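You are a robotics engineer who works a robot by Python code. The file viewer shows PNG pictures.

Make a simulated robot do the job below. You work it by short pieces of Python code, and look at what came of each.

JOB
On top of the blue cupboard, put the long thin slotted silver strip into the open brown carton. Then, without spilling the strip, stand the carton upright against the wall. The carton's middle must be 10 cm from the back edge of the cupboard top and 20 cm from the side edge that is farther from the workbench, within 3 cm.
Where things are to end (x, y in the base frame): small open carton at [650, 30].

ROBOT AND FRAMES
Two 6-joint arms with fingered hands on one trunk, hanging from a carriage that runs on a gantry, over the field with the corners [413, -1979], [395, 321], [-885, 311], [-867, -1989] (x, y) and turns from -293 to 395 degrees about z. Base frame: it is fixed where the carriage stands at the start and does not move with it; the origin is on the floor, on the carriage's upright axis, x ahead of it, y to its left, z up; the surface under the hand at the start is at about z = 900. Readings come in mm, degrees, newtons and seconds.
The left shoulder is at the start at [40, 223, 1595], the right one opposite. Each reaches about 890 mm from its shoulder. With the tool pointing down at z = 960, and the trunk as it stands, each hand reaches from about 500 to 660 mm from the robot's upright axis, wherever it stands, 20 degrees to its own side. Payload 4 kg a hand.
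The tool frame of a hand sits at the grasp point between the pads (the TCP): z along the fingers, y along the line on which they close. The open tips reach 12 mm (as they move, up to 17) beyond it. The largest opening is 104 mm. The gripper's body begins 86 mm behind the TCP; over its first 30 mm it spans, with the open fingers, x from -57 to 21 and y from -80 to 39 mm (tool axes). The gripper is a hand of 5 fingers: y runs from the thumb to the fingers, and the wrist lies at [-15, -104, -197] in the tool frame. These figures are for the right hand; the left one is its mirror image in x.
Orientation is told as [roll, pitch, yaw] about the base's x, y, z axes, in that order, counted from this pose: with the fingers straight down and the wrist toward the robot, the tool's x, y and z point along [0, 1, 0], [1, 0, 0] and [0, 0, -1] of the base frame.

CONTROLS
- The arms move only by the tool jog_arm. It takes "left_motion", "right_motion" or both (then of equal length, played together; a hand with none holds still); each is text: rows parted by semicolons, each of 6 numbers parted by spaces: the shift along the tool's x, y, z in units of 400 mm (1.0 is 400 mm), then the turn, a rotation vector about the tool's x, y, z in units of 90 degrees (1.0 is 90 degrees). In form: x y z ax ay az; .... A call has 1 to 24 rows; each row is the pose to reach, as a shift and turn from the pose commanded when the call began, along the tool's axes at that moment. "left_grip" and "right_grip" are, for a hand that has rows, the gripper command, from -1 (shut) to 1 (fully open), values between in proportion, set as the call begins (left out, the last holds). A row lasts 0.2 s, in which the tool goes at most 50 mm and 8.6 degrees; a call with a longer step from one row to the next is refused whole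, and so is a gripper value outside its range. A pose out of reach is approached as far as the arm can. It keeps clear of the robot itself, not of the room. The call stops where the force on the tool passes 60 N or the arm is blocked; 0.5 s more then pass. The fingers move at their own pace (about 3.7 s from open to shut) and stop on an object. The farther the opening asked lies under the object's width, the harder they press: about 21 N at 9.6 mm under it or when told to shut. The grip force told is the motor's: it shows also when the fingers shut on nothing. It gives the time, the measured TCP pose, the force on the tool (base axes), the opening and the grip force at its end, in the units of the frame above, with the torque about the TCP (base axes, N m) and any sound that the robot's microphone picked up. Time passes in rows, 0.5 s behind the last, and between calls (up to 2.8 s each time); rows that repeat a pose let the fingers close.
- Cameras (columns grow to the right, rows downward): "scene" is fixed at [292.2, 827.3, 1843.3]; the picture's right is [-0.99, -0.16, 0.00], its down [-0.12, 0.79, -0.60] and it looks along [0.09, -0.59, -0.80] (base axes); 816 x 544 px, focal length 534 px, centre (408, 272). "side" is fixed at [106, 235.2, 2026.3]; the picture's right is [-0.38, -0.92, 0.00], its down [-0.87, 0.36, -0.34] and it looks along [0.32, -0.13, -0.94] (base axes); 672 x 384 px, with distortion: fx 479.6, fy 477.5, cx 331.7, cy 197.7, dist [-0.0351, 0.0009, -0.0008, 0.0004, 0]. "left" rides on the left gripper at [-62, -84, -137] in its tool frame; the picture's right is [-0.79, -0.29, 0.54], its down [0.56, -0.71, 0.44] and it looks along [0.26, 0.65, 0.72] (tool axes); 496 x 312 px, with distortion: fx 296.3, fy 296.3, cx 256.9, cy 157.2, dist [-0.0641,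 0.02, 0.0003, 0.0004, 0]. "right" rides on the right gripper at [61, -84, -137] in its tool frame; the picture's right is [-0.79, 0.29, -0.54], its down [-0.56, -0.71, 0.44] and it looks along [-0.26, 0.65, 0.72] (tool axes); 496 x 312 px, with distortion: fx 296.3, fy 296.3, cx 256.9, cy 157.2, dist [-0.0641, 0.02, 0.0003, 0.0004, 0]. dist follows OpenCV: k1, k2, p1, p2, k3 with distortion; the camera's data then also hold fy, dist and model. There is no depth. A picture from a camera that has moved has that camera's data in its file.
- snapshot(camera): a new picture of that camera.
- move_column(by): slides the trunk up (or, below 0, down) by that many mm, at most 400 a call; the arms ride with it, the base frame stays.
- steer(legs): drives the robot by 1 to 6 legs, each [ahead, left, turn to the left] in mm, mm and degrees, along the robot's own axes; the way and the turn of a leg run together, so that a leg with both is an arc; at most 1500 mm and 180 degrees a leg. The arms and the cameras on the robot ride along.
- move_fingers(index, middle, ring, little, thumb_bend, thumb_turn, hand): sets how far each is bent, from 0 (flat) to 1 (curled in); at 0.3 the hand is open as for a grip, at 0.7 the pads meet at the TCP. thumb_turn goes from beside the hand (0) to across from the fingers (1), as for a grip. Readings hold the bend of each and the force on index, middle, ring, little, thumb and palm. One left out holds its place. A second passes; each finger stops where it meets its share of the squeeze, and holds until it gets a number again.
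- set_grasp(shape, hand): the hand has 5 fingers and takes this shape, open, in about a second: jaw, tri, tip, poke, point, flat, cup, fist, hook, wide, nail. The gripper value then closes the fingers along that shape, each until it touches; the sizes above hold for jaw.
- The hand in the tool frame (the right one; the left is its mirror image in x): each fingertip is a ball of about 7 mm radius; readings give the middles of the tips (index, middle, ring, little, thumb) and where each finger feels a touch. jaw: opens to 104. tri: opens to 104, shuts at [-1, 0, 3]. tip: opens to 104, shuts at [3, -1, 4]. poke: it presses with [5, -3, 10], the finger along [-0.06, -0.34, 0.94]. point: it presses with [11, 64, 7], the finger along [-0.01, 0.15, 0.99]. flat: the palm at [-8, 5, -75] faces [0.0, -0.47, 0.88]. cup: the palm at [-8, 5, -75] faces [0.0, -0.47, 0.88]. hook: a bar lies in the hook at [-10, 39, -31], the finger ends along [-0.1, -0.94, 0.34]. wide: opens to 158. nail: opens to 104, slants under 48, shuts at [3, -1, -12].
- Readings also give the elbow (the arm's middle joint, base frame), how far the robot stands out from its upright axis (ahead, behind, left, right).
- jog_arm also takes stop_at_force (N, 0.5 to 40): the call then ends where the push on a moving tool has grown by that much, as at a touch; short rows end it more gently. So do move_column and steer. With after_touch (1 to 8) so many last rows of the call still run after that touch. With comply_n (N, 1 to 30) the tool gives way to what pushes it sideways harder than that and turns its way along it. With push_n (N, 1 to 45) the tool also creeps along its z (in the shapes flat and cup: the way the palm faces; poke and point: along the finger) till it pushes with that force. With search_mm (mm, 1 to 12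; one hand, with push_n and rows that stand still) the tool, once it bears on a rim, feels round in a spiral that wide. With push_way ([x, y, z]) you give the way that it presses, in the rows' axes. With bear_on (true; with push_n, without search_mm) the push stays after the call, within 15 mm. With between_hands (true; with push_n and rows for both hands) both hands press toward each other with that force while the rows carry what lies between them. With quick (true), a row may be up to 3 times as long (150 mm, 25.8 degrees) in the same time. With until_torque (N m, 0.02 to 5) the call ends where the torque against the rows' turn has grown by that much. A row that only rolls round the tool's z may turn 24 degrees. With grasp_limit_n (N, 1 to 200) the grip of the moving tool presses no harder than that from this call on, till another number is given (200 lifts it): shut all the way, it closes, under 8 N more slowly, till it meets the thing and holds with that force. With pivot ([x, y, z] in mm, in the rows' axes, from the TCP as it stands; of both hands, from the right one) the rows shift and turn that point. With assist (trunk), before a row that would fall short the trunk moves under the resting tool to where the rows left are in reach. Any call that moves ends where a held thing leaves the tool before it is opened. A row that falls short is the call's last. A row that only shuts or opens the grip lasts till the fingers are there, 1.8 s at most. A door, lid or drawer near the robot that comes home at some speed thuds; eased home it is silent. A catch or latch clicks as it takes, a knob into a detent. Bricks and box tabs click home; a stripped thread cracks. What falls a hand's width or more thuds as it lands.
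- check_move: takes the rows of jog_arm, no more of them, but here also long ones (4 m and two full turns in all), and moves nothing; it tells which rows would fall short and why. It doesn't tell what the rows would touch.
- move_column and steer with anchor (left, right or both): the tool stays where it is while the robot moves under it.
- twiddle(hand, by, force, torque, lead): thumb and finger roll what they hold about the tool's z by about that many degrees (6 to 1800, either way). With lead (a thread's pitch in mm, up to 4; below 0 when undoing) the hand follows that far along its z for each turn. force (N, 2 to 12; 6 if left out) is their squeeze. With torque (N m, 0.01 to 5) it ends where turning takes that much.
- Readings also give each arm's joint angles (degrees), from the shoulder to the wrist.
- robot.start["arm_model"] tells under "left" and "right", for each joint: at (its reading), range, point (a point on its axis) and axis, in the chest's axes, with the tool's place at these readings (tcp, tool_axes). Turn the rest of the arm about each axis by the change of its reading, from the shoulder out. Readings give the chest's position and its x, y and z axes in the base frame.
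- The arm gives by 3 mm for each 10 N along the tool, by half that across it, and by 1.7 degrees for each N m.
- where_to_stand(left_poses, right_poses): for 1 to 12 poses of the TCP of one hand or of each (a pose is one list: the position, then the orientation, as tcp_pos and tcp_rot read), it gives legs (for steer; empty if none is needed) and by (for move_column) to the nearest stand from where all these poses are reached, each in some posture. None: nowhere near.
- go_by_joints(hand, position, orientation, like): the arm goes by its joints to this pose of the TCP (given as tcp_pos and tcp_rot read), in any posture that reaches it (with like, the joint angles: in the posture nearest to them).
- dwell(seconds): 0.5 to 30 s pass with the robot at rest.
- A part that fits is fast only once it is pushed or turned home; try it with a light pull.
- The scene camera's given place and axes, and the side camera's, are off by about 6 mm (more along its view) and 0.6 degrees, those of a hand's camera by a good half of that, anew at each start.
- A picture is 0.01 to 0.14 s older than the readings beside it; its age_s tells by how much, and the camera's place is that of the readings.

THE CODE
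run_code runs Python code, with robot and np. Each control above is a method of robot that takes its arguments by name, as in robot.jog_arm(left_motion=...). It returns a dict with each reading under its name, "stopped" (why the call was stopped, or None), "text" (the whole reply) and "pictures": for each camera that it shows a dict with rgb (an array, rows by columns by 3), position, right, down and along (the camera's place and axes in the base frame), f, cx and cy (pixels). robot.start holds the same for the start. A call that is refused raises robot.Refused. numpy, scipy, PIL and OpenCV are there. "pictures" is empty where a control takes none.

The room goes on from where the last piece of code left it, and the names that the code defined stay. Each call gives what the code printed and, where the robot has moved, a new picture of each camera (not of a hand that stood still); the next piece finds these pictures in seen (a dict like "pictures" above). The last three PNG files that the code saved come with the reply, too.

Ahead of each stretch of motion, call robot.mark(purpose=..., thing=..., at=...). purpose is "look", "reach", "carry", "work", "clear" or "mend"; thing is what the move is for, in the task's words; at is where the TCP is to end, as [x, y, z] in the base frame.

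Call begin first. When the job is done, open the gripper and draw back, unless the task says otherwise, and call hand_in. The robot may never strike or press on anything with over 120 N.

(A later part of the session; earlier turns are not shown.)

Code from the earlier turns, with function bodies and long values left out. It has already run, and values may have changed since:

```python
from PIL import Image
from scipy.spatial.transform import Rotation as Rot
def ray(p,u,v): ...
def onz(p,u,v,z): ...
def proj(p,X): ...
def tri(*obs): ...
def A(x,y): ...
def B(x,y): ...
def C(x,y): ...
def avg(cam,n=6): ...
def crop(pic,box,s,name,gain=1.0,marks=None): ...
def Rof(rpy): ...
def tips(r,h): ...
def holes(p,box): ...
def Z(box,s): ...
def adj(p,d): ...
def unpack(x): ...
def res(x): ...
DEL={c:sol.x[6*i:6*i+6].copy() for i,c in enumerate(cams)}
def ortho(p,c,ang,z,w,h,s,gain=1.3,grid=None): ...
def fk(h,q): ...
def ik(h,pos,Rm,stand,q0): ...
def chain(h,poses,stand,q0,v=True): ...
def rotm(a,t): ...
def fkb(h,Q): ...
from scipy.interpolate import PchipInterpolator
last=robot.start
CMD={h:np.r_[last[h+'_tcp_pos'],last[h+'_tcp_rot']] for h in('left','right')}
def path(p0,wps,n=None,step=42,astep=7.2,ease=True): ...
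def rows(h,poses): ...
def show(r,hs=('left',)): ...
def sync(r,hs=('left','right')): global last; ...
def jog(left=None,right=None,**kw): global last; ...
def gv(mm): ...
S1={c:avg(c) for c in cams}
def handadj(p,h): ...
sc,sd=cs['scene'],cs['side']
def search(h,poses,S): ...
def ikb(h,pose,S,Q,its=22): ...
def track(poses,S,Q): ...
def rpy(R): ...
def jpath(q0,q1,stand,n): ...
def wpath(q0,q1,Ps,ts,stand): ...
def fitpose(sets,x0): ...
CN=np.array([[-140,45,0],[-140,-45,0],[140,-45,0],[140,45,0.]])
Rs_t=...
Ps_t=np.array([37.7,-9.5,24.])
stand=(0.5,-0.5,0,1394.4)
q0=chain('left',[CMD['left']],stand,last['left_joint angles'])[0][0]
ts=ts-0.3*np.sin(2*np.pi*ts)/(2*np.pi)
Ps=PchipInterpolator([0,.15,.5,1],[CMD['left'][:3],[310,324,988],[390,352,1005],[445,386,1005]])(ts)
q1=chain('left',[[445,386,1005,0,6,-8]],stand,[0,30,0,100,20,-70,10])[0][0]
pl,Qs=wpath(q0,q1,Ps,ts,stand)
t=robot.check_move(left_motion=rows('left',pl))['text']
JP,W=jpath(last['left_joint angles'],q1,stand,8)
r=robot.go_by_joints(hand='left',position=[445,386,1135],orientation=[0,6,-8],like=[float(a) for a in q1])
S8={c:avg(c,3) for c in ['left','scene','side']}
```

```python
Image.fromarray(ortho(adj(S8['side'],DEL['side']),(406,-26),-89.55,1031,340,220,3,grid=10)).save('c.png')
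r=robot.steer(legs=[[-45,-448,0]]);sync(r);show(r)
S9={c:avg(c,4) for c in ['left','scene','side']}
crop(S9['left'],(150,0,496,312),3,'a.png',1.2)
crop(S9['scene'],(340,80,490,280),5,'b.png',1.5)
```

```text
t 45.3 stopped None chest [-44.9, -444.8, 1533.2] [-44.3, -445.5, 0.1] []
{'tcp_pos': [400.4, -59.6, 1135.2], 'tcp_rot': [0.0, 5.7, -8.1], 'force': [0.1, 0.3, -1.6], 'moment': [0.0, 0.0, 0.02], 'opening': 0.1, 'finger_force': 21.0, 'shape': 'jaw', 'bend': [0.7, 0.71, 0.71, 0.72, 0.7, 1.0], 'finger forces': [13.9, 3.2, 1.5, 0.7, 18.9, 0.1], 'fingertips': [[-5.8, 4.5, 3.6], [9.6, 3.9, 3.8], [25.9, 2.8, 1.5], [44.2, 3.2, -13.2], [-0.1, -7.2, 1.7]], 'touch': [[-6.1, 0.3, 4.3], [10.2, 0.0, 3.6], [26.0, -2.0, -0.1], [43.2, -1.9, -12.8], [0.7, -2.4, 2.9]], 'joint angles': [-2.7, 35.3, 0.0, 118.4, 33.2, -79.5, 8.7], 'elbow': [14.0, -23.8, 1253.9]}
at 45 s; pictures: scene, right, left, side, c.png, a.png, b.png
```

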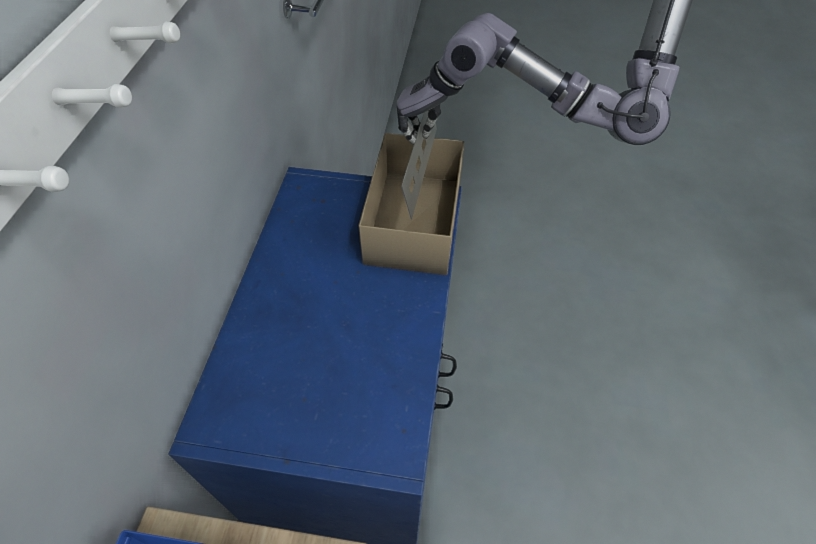

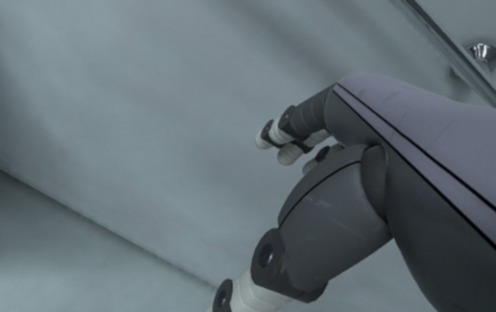

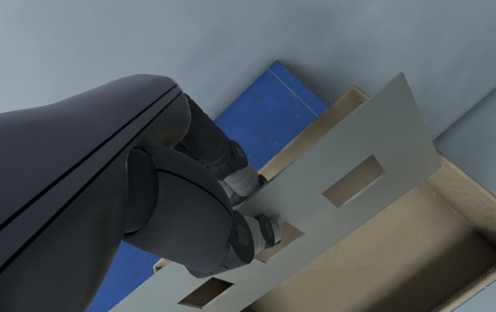

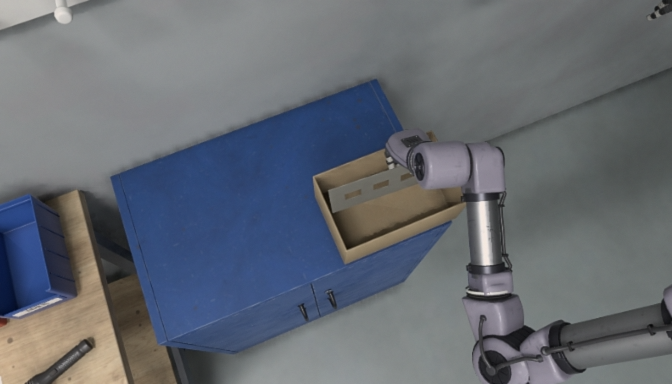

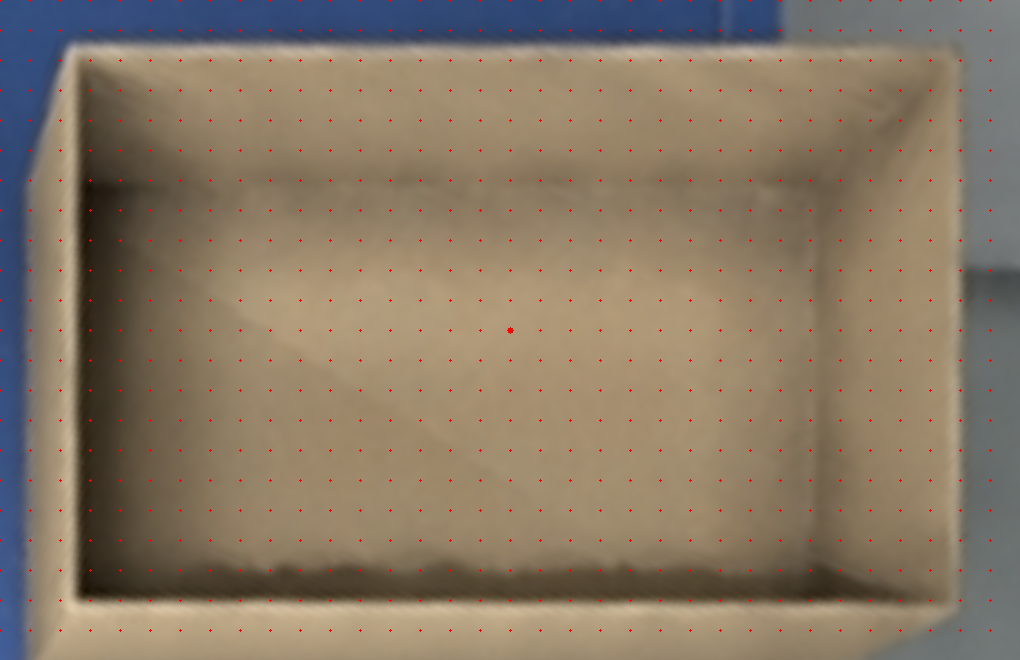

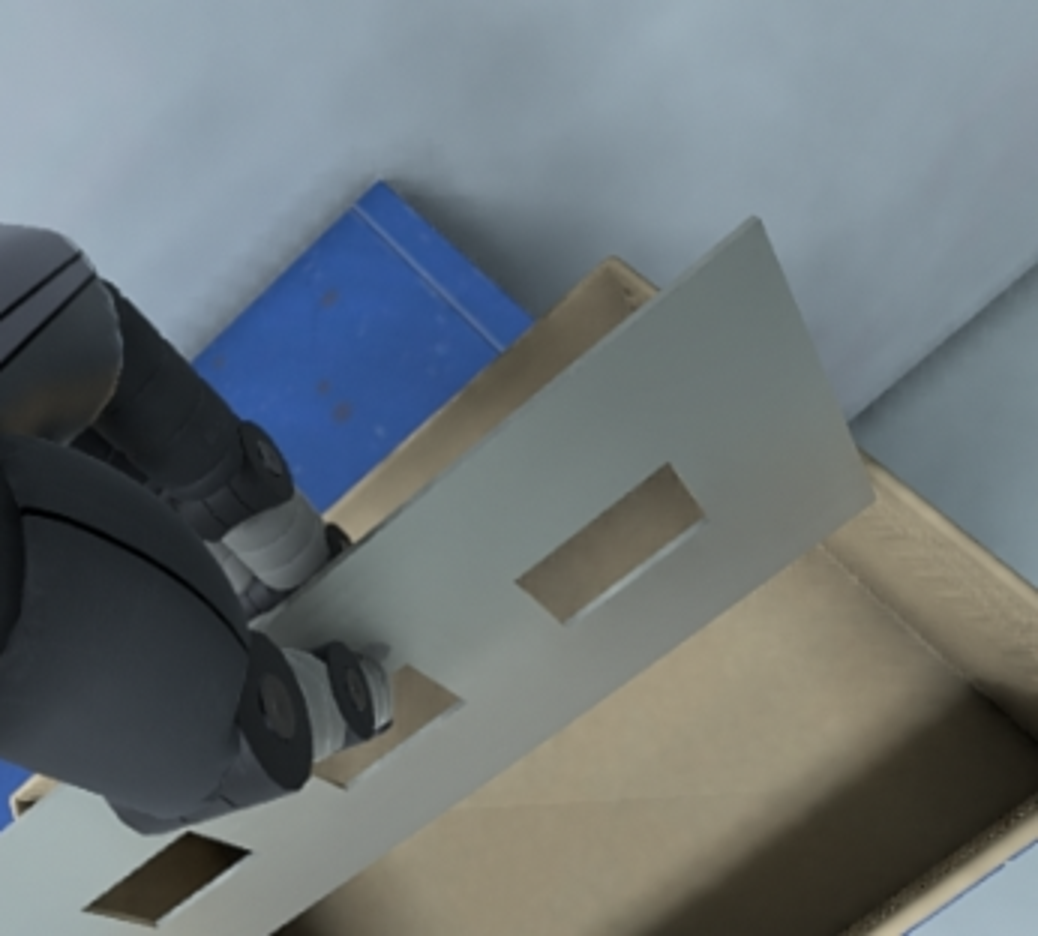

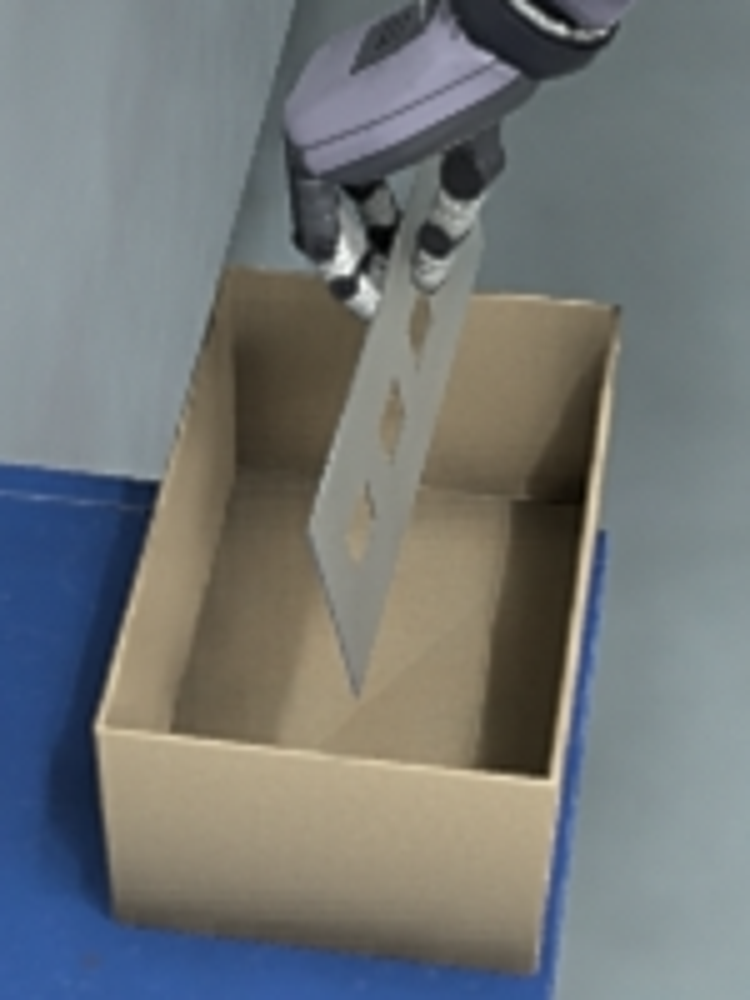

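```python
zl=Z((150,0),3);zs=Z((340,80),5)
obsL=[((-140,45,-1),zl(759,218)),((-140,-45,-1),zl(877,498)),((-107,12,-1),zl(669,461)),((-107,-12,-1),zl(709,518)),((-73,-12,-1),zl(565,627)),((-73,12,-1),zl(514,581)),((-47,12,-1),zl(409,663)),((-47,-12,-1),zl(465,703)),((-13,-12,-1),zl(343,789)),((13,12,-1),zl(188,831)),((13,-12,-1),zl(253,853)),((47,12,-1),zl(80,910)),((47,-12,-1),zl(154,927))]
obsS=[((140,-45,0),zs(358,699)),((140,45,0),zs(307,535))]
tp=np.array(last['left_tcp_pos']);Rt=Rof(last['left_tcp_rot'])
x0=np.r_[tp+Rt@Ps_t,Rot.from_matrix(Rt@Rs_t).as_rotvec()]
for p in (S9['left'],handadj(S9['left'],'left')):
    ps,Rs,er=fitpose([(p,obsL)],x0);print(er,ps,(CN@Rs.T+ps).round(1).tolist())
    print(' rim outer by hand cam',onz(p,*zl(613,254),1031),onz(p,*zl(860,447),1031),onz(p,*zl(1036,590),1031),onz(p,*zl(8,798),1031),'cupb corner',onz(p,*zl(381,180),900),'rust',onz(p,*zl(343,411),900))
ps,Rs,er=fitpose([(p,obsL),(sc,obsS)],x0);print(er,ps,(CN@Rs.T+ps).round(1).tolist())
crop(S9['side'],(300,130,480,270),6,'a.png',1.2,proj(sd,np.vstack([CN,[[90,0,0],[30,0,0],[-30,0,0]]])@Rs.T+ps))
print(tri((sc,*zs(358,699)),(sd,332.5,212.5)))
```

```text
1.063372034341657 [ 394.5  -22.4 1112.4] [[397.1, -162.0, 1158.6], [378.7, -162.5, 1070.5], [392.0, 117.2, 1066.1], [410.3, 117.7, 1154.2]]
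 rim outer by hand cam [ 501.1 -178.2 1031. ] [ 401.  -179.3 1031. ] [ 349.6 -179.4 1031. ] [ 498.8  121.  1031. ] cupb corner [ 755.3 -162.2  900. ] rust [638.  -56.1 900. ]
1.06337203434164 [ 394.9  -20.4 1111. ] [[397.4, -160.0, 1157.1], [378.9, -160.4, 1069.0], [392.3, 119.2, 1064.9], [410.8, 119.6, 1153.0]]
 rim outer by hand cam [ 500.  -175.7 1031. ] [ 400.7 -176.8 1031. ] [ 349.5 -176.9 1031. ] [ 498.3  121.8 1031. ] cupb corner [ 753.2 -160.   900. ] rust [636.8 -54.2 900. ]
1.0168115137456262 [ 394.9  -20.4 1111. ] [[397.4, -160.0, 1157.1], [378.8, -160.4, 1069.0], [392.5, 119.2, 1065.0], [411.1, 119.6, 1153.0]]
(array([ 392.9,  117.2, 1064.6]), [0.4, 0.4])
at 45 s; pictures: a.png
```

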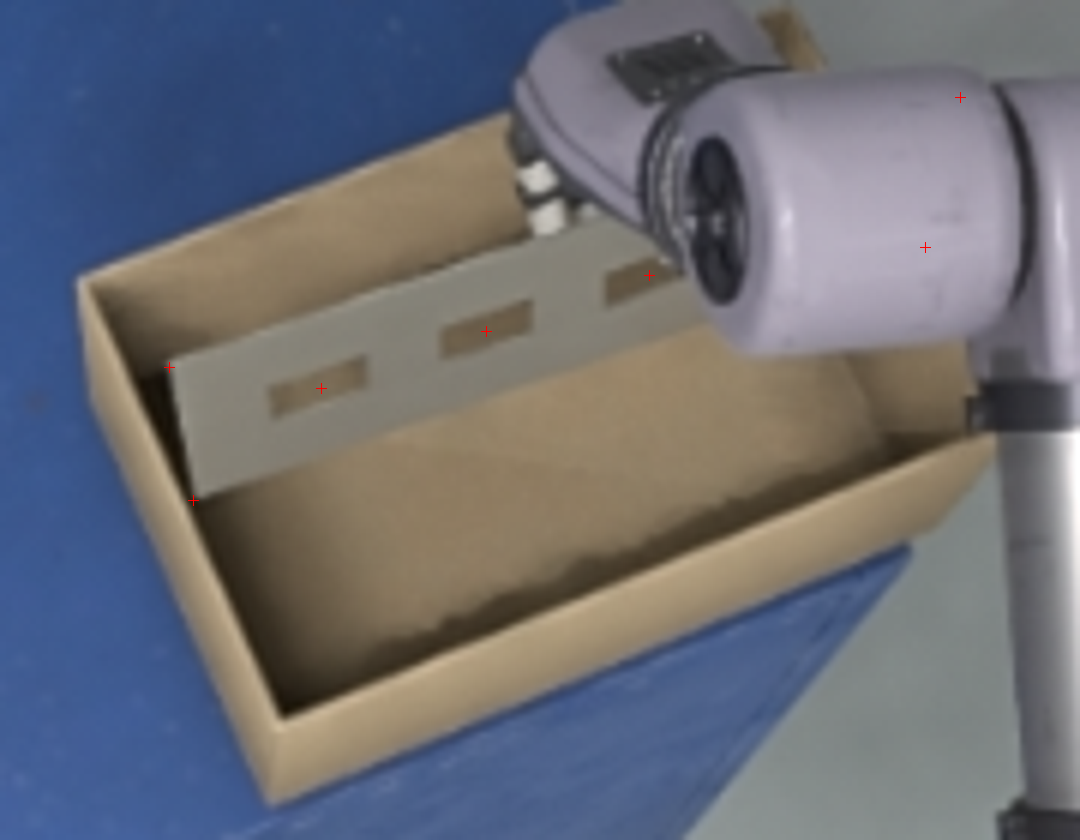

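```python
ps,Rs,er=fitpose([(p,obsL)],x0);Ps_t=Rt.T@(ps-tp);Rs_t=Rt.T@Rs
def tcp_for(cen,lean):
    a=np.array([np.cos(np.radians(90.45)),np.sin(np.radians(90.45)),0]);f=np.array([a[1],-a[0],0])
    b=f*np.sin(np.radians(lean))+np.array([0,0,1])*np.cos(np.radians(lean))
    R=np.c_[a,b,np.cross(a,b)]@Rs_t.T
    return np.r_[np.array(cen)-R@Ps_t,rpy(R)]
w1=tcp_for([380,-26.8,1088],16);w2=tcp_for([376,-26.8,1060],17);w3=tcp_for([368,-26.8,945],23)
print(w1,w2,w3)
pl=np.vstack([path(CMD['left'],[w1],n=3),path(w1,[w2],n=4,ease=False)])
t=robot.check_move(left_motion=rows('left',np.vstack([pl,w3])))['text'];print(t)
if 'every row' in t:
    r=jog(left=pl);show(r)
S10={c:avg(c,4) for c in ['left','scene','side']}
crop(S10['left'],(150,0,496,312),3,'a.png',1.2)
crop(S10['side'],(300,130,480,270),6,'b.png',1.3)
```

```text
[ 389.4  -66.  1111.     0.4   10.    -4.9] [ 385.8  -66.  1082.8    0.3   11.    -4.9] [380.2 -65.9 966.7  -0.2  16.9  -5. ]
every row is in reach
left fingertips at the last pose, as now bent (base frame): [[383.0, -72.0, 962.0], [384.0, -56.0, 962.0], [385.0, -40.0, 965.0], [391.0, -22.0, 978.0], [373.0, -65.0, 967.0]]
t 47.0 stopped None chest [-45.0, -445.2, 1533.2] [-44.3, -446.0, 0.1] []
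{'tcp_pos': [386.0, -66.4, 1080.8], 'tcp_rot': [0.4, 10.9, -5.1], 'force': [0.2, 0.1, -0.4], 'moment': [-0.02, 0.01, -0.02], 'opening': 0.1, 'finger_force': 20.9, 'shape': 'jaw', 'bend': [0.7, 0.71, 0.71, 0.72, 0.7, 1.0], 'finger forces': [13.6, 3.1, 1.3, 1.1, 18.7, 0.0], 'fingertips': [[-5.8, 4.5, 3.6], [9.6, 3.9, 3.8], [25.9, 2.8, 1.5], [44.1, 1.7, -13.4], [-0.1, -7.2, 1.7]], 'touch': [[-6.0, 0.0, 3.9], [8.7, -0.5, 4.1], [26.2, -2.4, 0.3], [42.9, -3.8, -14.6], [0.6, -1.9, 3.3]], 'joint angles': [-2.5, 26.9, 0.0, 112.5, 25.5, -81.5, 5.2], 'elbow': [14.7, -65.8, 1225.4]}
at 47 s; pictures: scene, left, side, a.png, b.png
```

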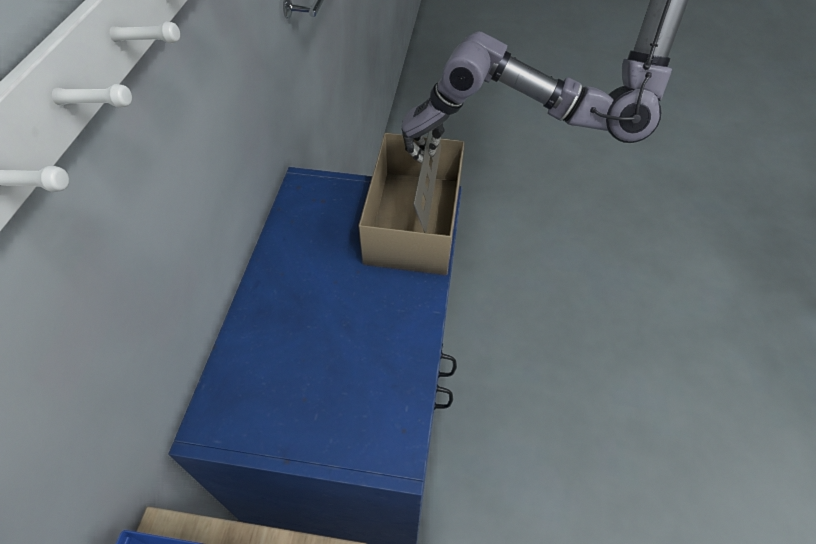

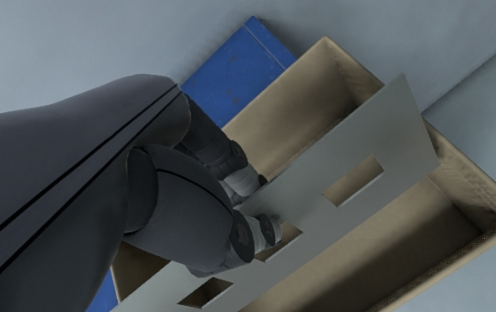

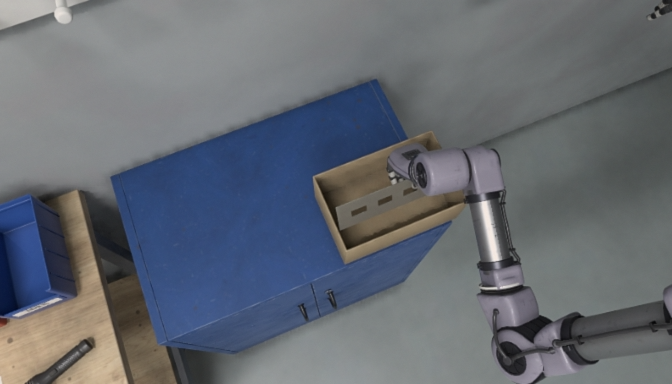

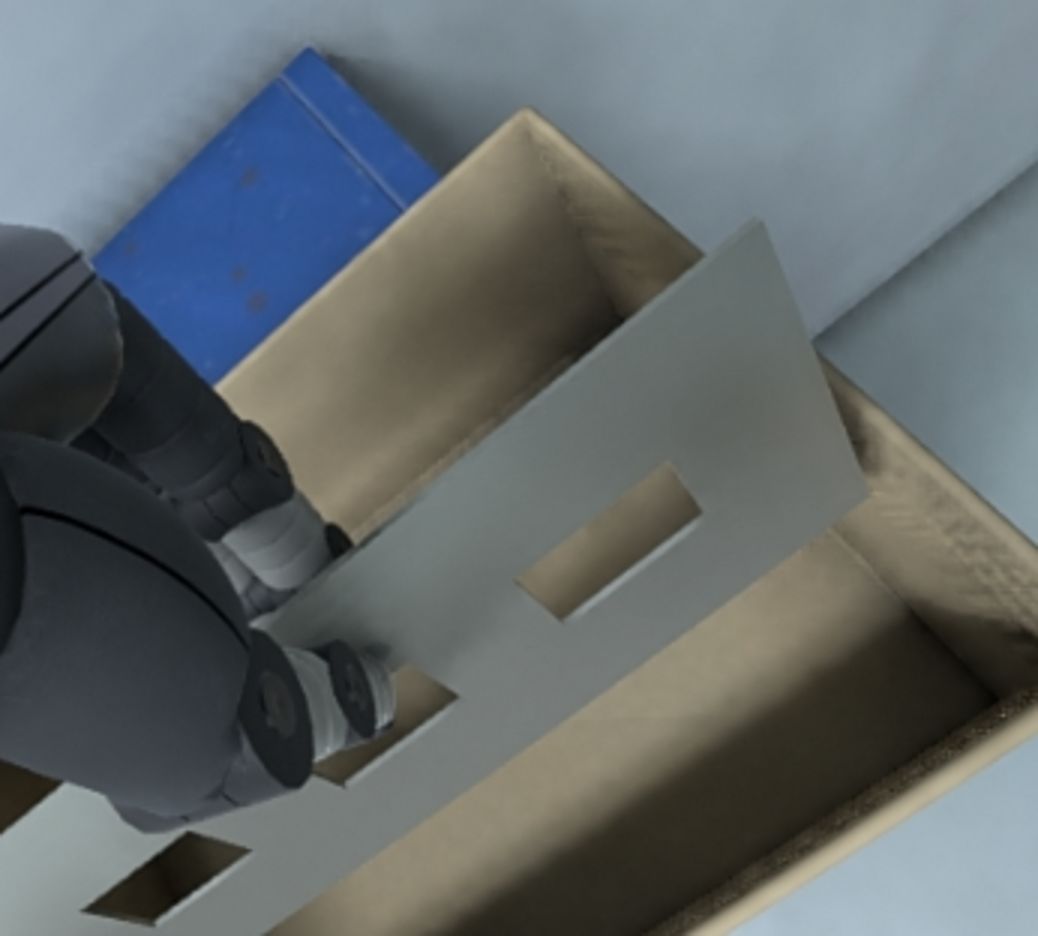

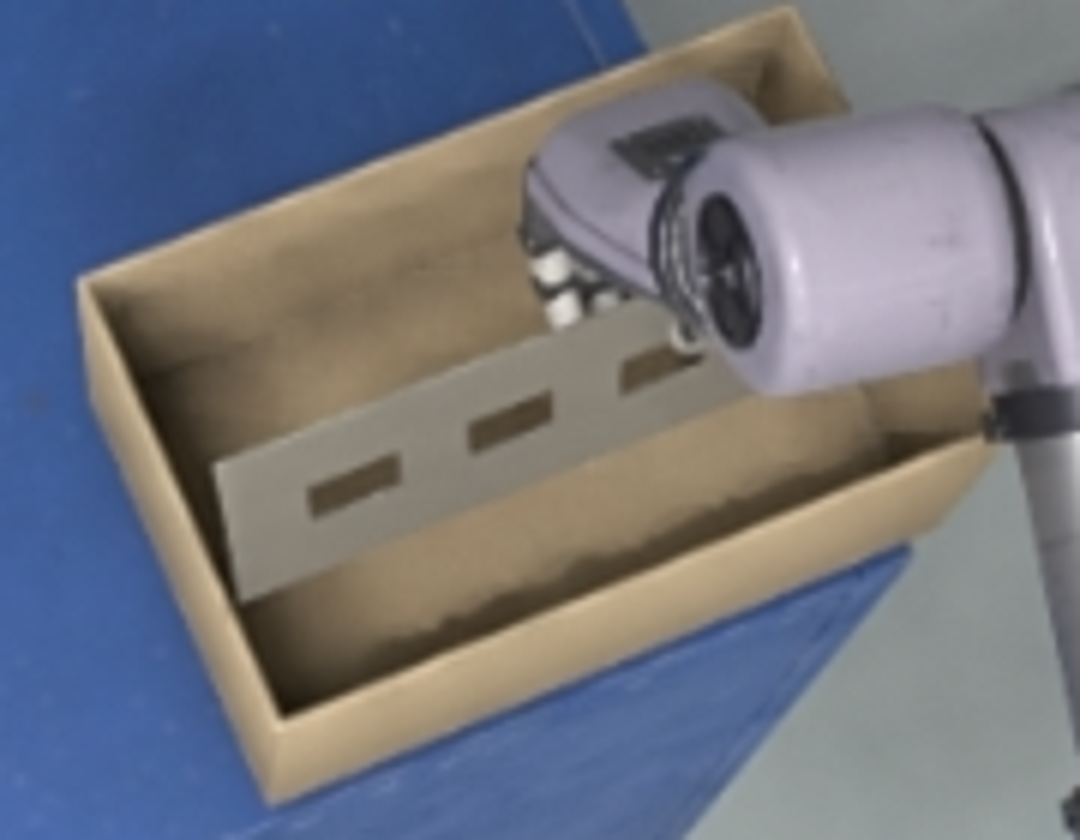

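```python
robot.mark(purpose='carry',thing='long thin slotted silver strip',at=[float(a) for a in w3[:3]])
r=jog(left=path(CMD['left'],[w3+[0,0,10,0,0,0]],n=7));show(r)
if abs(r['left_force'][2]+1)<2.5:
    r=jog(left=[w3+[0,0,dz,0,0,0] for dz in (7,4,1,-2)],stop_at_force=2);show(r)
S10={c:avg(c,4) for c in ['left','scene','side']}
crop(S10['left'],(150,0,496,312),3,'a.png',1.2)
crop(S10['side'],(300,130,480,270),6,'b.png',1.3)
```

```text
t 48.9 stopped None chest [-45.0, -445.1, 1533.2] [-44.3, -446.0, 0.1] []
{'tcp_pos': [380.4, -66.8, 976.7], 'tcp_rot': [-0.3, 17.1, -5.3], 'force': [0.0, -0.8, -1.7], 'moment': [-0.04, -0.02, -0.04], 'opening': 0.1, 'finger_force': 20.9, 'shape': 'jaw', 'bend': [0.7, 0.71, 0.71, 0.72, 0.7, 1.0], 'finger forces': [13.5, 3.1, 1.3, 1.0, 18.7, 0.0], 'fingertips': [[-5.8, 4.5, 3.6], [9.6, 3.9, 3.8], [25.9, 2.8, 1.5], [44.1, 1.7, -13.4], [-0.1, -7.2, 1.7]], 'touch': [[-5.9, -0.3, 4.7], [10.2, -0.4, 3.7], [25.5, -2.4, -0.2], [42.7, -3.1, -15.2], [0.3, -2.4, 3.4]], 'joint angles': [0.5, 18.5, 0.0, 93.3, 20.1, -73.7, -4.1], 'elbow': [28.6, -111.9, 1208.2]}
t 50.4 stopped stopped in row 4 (left hand): the force on the tool changed by as much as was asked; the commanded pose now lies on the row's line, as far along as the tool got chest [-44.9, -445.1, 1533.2] [-44.3, -446.0, 0.1] []
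{'tcp_pos': [380.8, -65.8, 967.6], 'tcp_rot': [-0.2, 17.1, -5.3], 'force': [1.4, -0.3, -0.2], 'moment': [-0.03, -0.01, 0.0], 'opening': 0.1, 'finger_force': 20.7, 'shape': 'jaw', 'bend': [0.7, 0.71, 0.71, 0.72, 0.7, 1.0], 'finger forces': [13.7, 3.2, 1.3, 1.0, 19.0, 0.1], 'fingertips': [[-5.8, 4.5, 3.6], [9.6, 3.9, 3.8], [25.9, 2.8, 1.5], [44.1, 1.7, -13.4], [-0.1, -7.2, 1.7]], 'touch': [[-5.9, 0.0, 4.0], [9.9, -0.7, 3.8], [26.3, -2.1, 0.0], [43.0, -3.2, -14.4], [-0.5, -2.0, 3.9]], 'joint angles': [0.8, 18.0, 0.0, 91.2, 19.8, -72.1, -4.8], 'elbow': [33.8, -114.6, 1205.1]}
at 50 s; pictures: scene, left, side, a.png, b.png
```

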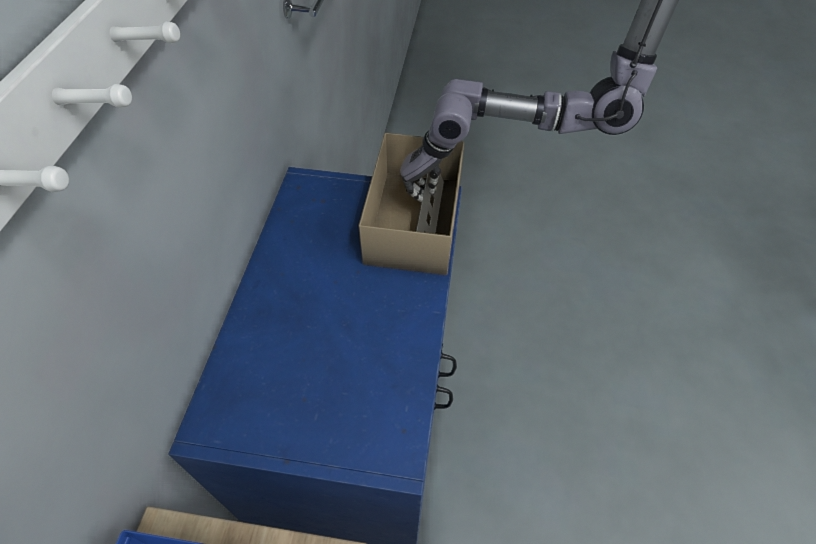

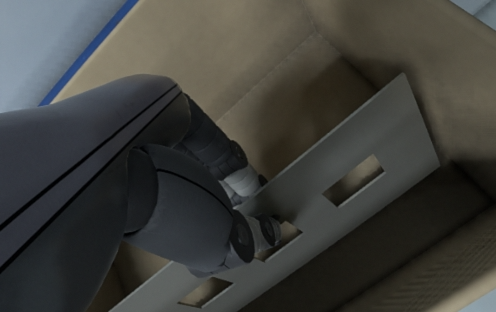

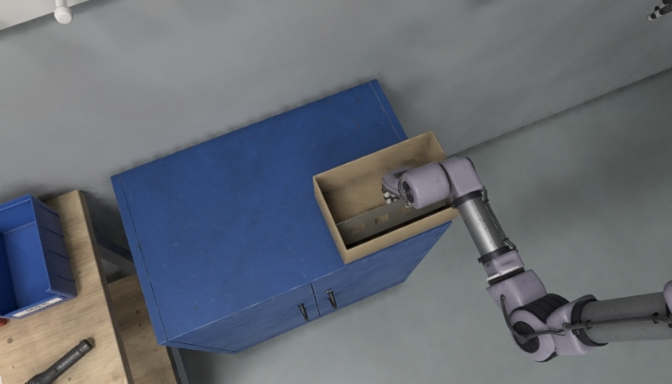

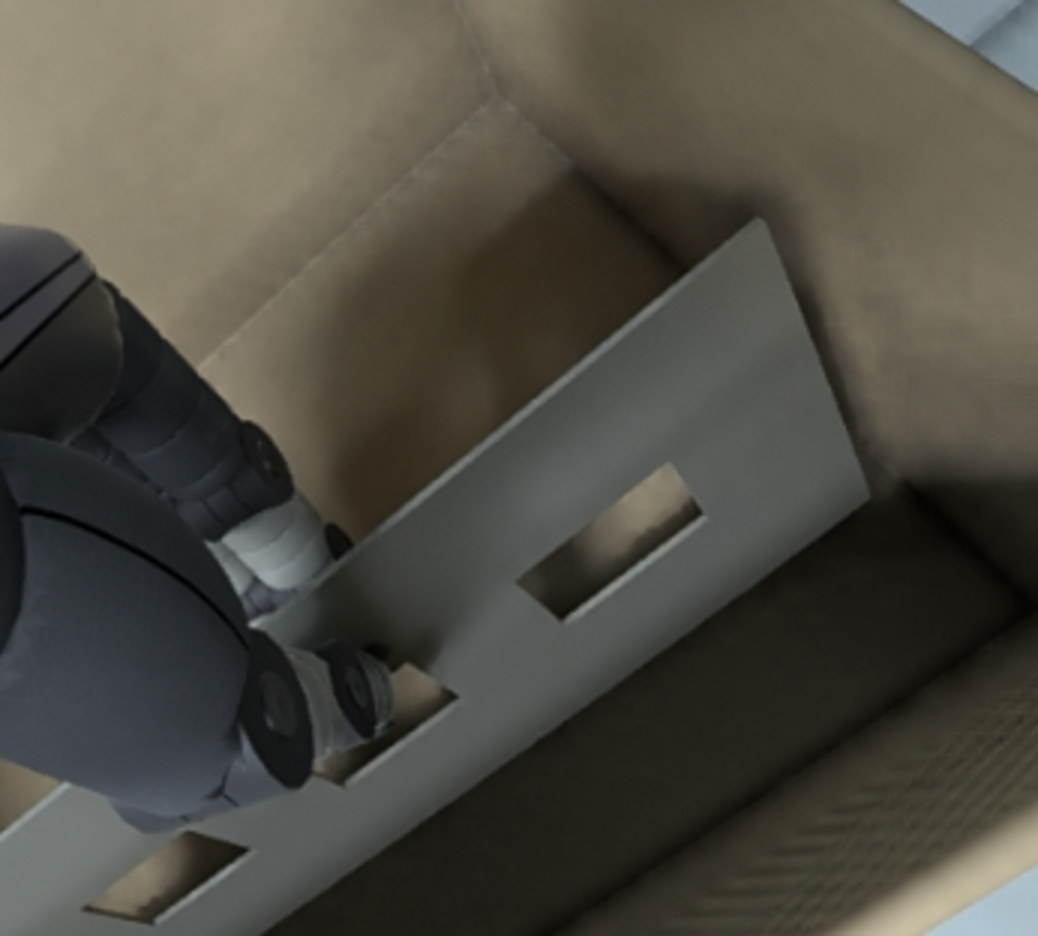

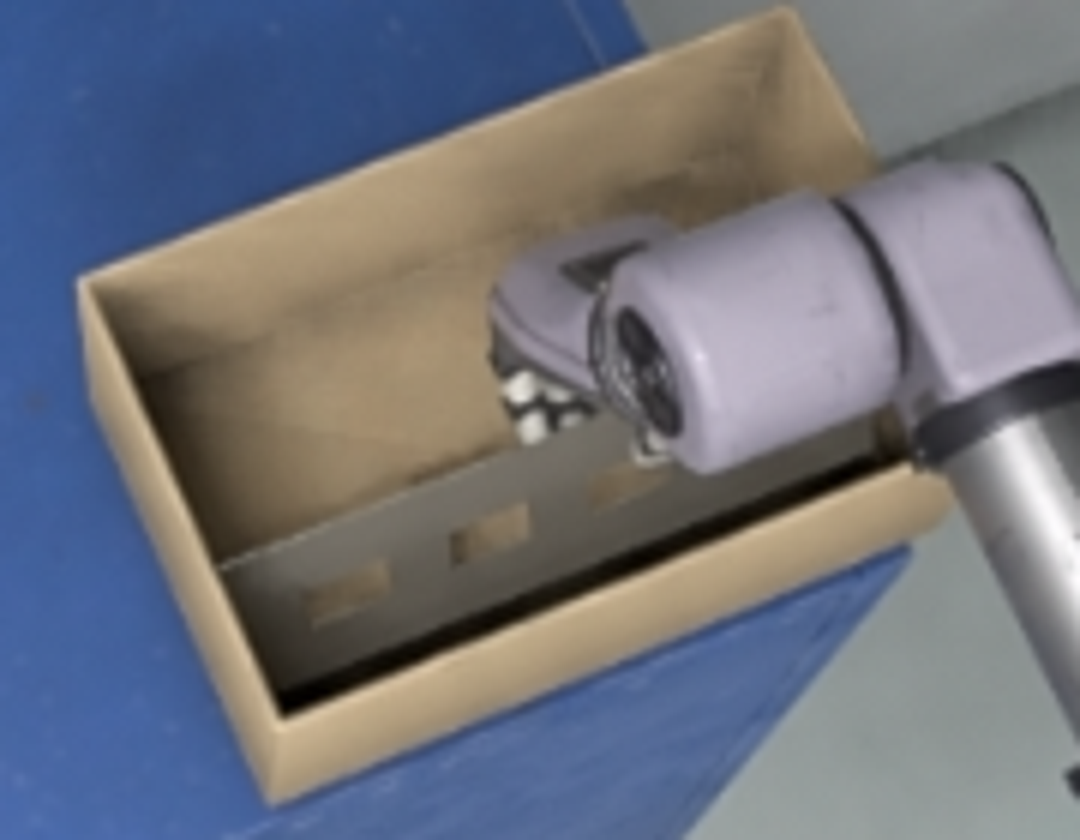

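```python
c=CMD['left'].copy()
robot.mark(purpose='clear',thing='long thin slotted silver strip',at=[float(c[0]+22),float(c[1]),float(c[2]+25)])
pl=[c]*5+[c+[dx,0,dz,0,dp,0] for dx,dz,dp in((4,0,-1),(10,3,-2.5),(16,9,-4),(20,16,-5.5),(22,25,-7))]
r=jog(left=pl,left_grip=gv(46));show(r);print([l for l in r['text'].split('\n') if not l.startswith(('left_','right_'))])
S10={c:avg(c,4) for c in ['left','scene','side']}
crop(S10['side'],(300,130,480,270),6,'b.png',1.3)
```

```text
t 54.2 stopped None chest [-44.9, -445.0, 1533.2] [-44.3, -446.0, 0.1] []
{'tcp_pos': [403.4, -65.1, 991.4], 'tcp_rot': [-0.2, 10.1, -5.4], 'force': [-0.2, 0.7, 0.3], 'moment': [0.02, 0.0, 0.03], 'opening': 46.2, 'finger_force': 0.1, 'shape': 'jaw', 'bend': [0.52, 0.52, 0.52, 0.52, 0.52, 1.0], 'finger forces': [0.0, 0.0, 0.0, 0.1, 0.1, 0.0], 'fingertips': [[-7.7, 30.3, 4.3], [10.0, 29.9, 3.7], [28.5, 30.2, 0.3], [50.0, 31.2, -12.3], [0.6, -30.2, 2.4]], 'joint angles': [-0.3, 19.6, 0.0, 95.2, 21.5, -67.7, -3.5], 'elbow': [20.8, -104.1, 1212.4]}
['time: 54.2', "left joints allow a turn about the tool's z of: [110.0, -160.0]", 'trunk travel left (down, up): [-707.0, 93.0]', 'robot x, y, heading: [-44.3, -446.0, 0.1]', 'stands out: [596.0, 94.0, 439.0, 363.0]', 'chest position: [-44.9, -445.0, 1533.2]', 'chest axes: [[1.0, -0.0031, 0.0], [0.0031, 1.0, 0.0001], [0.0, -0.0001, 1.0]]']
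at 54 s; pictures: scene, left, side, b.png
```

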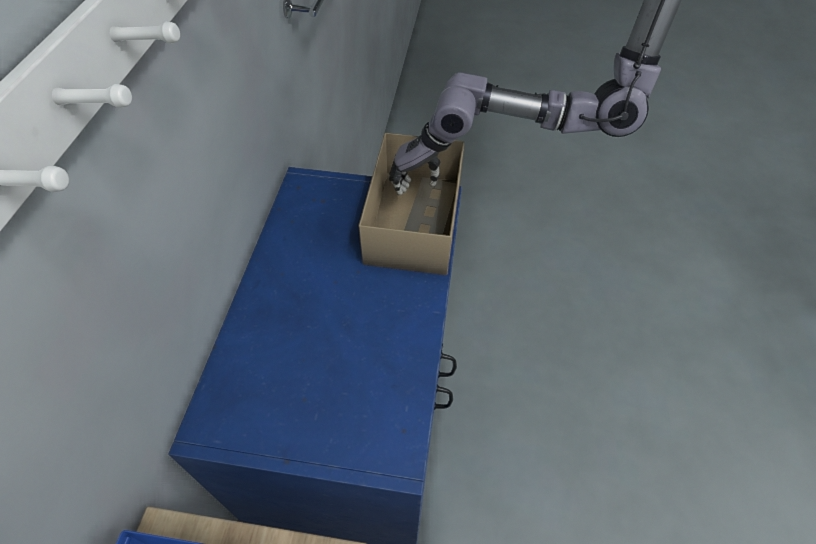

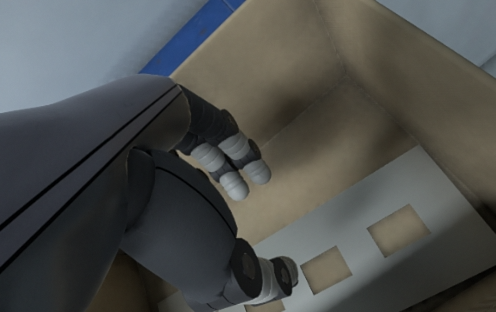

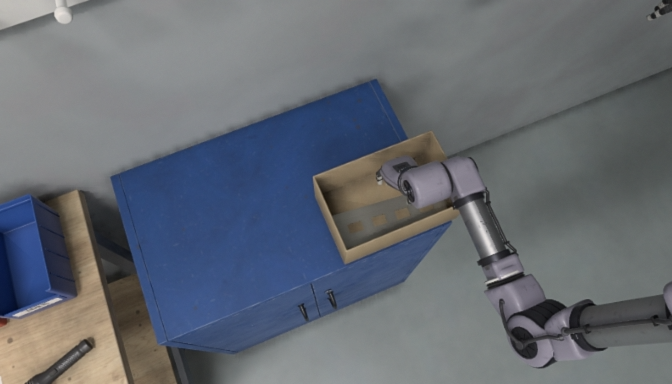

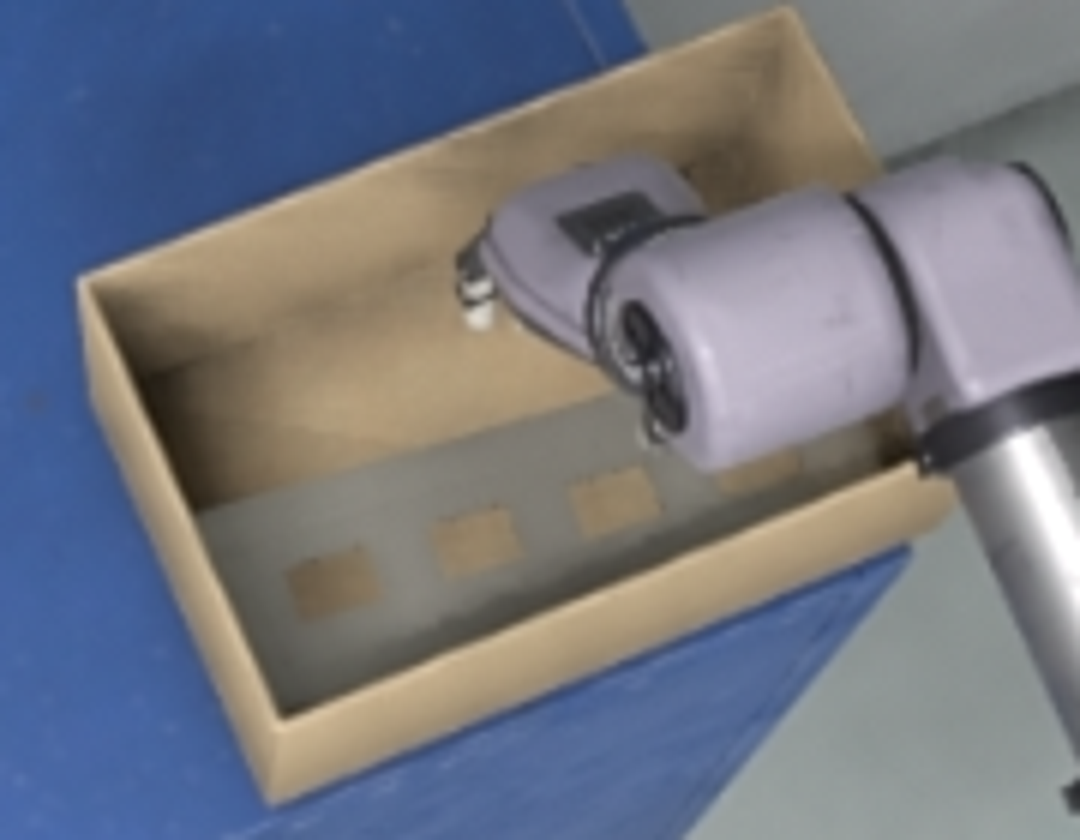

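```python
print('wall foot',onz(sd,452,156,0),onz(sd,560,118,0),onz(sc,395,105,0),onz(handadj(S9['left'],'left'),*zl(850,425),0),onz(handadj(S1['right'],'right'),85,230,0))
gp=np.array([315,-47,1007,0,-4,-5.])
robot.mark(purpose='reach',thing='open brown carton',at=[315,-47,1007])
pl=path(CMD['left'],[[388,-61,1040,0,6,-5],[350,-53,1060,0,1,-5],[319,-48,1045,0,-3,-5],gp],n=8)
t=robot.check_move(left_motion=rows('left',np.vstack([pl,[580,15,1007,0,-4,-5],[560,15,1070,0,-4,-5]])))['text'];print(t)
if 'every row' in t:
    r=jog(left=pl);show(r)
S11={c:avg(c,4) for c in ['left','scene','side']}
Image.fromarray(ortho(adj(S11['side'],DEL['side']),(406,-26),-89.55,1031,340,220,3,grid=10)).save('c.png')
```

```text
wall foot [ 754.9 -629.4   -0. ] [  734.2 -1203.6     0. ] [  753.9 -1684.5     0. ] [ 757.6 -473.7   -0. ] [ 757.3 -161.5    0. ]
every row is in reach
left fingertips at the last pose, as now bent (base frame): [[589.0, 5.0, 1068.0], [590.0, 23.0, 1068.0], [591.0, 42.0, 1072.0], [593.0, 63.0, 1084.0], [529.0, 18.0, 1064.0]]
t 56.3 stopped None chest [-44.9, -445.1, 1533.2] [-44.3, -446.0, 0.1] []
{'tcp_pos': [316.4, -46.0, 1005.2], 'tcp_rot': [0.0, -4.0, -4.8], 'force': [0.7, 0.3, -0.5], 'moment': [-0.01, -0.04, -0.01], 'opening': 46.2, 'finger_force': 0.0, 'shape': 'jaw', 'bend': [0.52, 0.52, 0.52, 0.52, 0.52, 1.0], 'finger forces': [0.0, 0.1, 0.0, 0.1, 0.1, 0.0], 'fingertips': [[-7.7, 30.3, 4.3], [10.0, 29.9, 3.7], [28.5, 30.2, 0.3], [50.0, 31.2, -12.3], [0.6, -30.2, 2.4]], 'joint angles': [-27.7, 32.7, 0.0, 111.4, 22.0, -40.2, 10.6], 'elbow': [-113.8, -34.7, 1264.0]}
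at 56 s; pictures: scene, left, side, c.png
```

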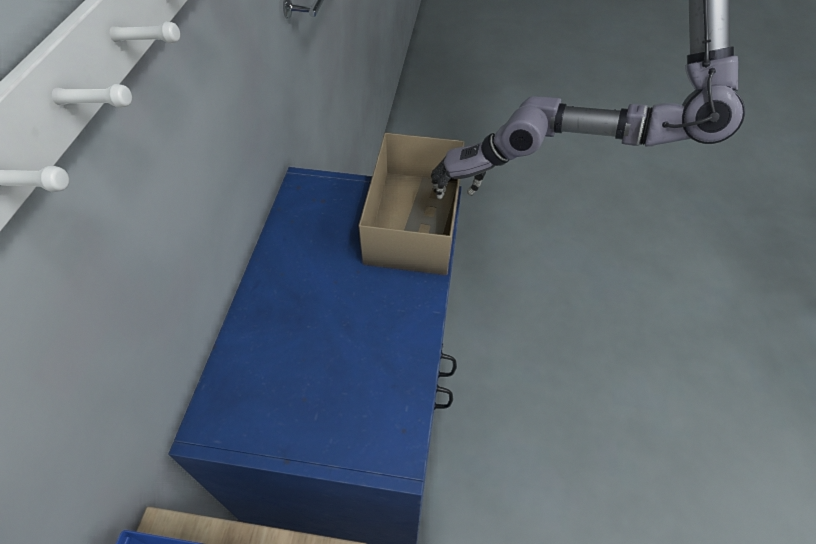

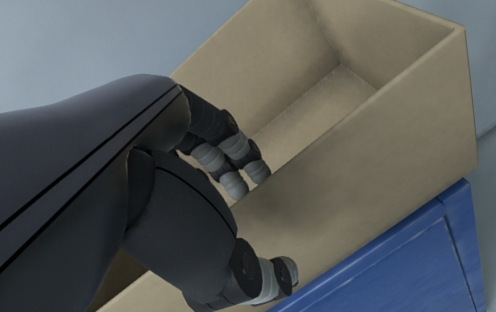

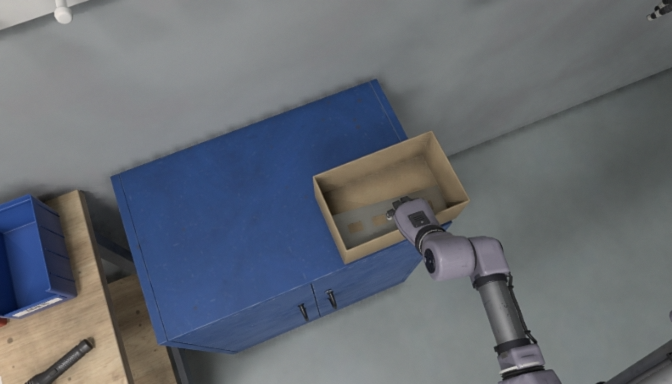

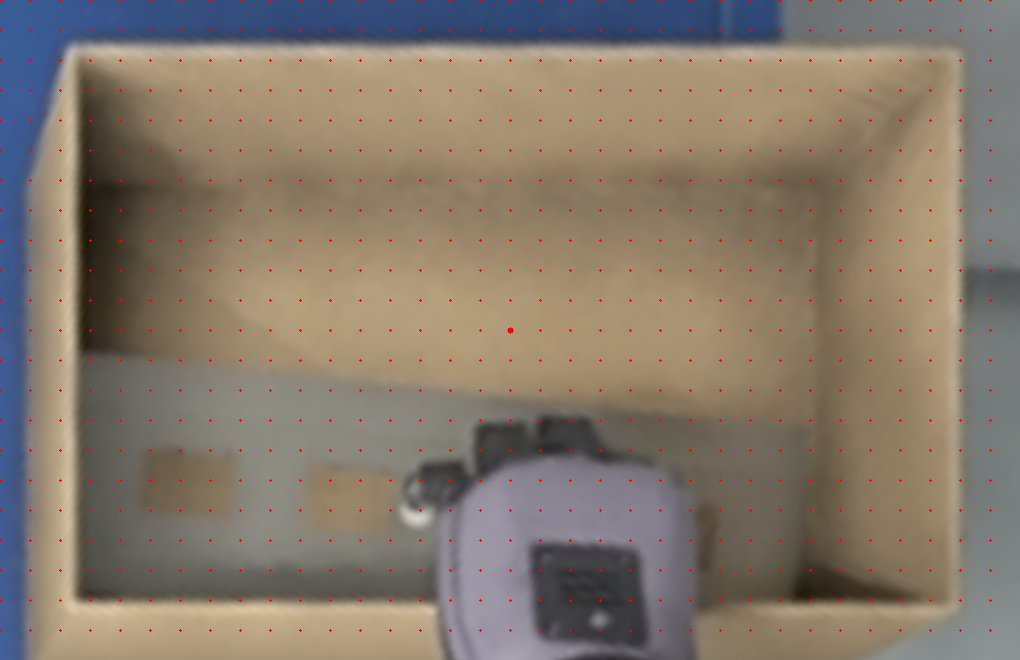

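```python
r=jog(left=[CMD['left']]*9,left_grip=-1,grasp_limit_n=15);show(r)
S11={c:avg(c,4) for c in ['left','scene','side']}
Image.fromarray(ortho(adj(S11['side'],DEL['side']),(406,-26),-89.55,1031,340,220,3,grid=10)).save('c.png')
```

```text
t 59.8 stopped None chest [-44.8, -445.1, 1533.2] [-44.3, -446.0, 0.1] []
{'tcp_pos': [316.7, -46.1, 1005.6], 'tcp_rot': [-0.1, -4.0, -4.9], 'force': [1.2, -0.8, -0.2], 'mean force': [0.69, -0.01, 0.09], 'moment': [-0.03, 0.01, -0.08], 'opening': 0.1, 'finger_force': 14.6, 'shape': 'jaw', 'bend': [0.7, 0.71, 0.71, 0.72, 0.68, 1.0], 'finger forces': [8.1, 4.2, 2.8, 1.2, 15.1, 0.0], 'fingertips': [[-5.7, 5.1, 4.1], [9.6, 4.7, 3.8], [26.0, 2.6, 1.6], [42.8, 1.3, -12.0], [0.3, -8.7, 2.9]], 'touch': [[-5.6, 0.3, 4.1], [10.1, -1.3, 4.2], [25.2, -2.8, -0.3], [43.0, -2.5, -12.5], [-0.2, -3.8, 2.7]], 'joint angles': [-27.6, 32.8, 0.0, 111.4, 22.3, -40.3, 10.5], 'elbow': [-109.3, -34.7, 1264.1]}
at 60 s; pictures: scene, left, side, c.png
```

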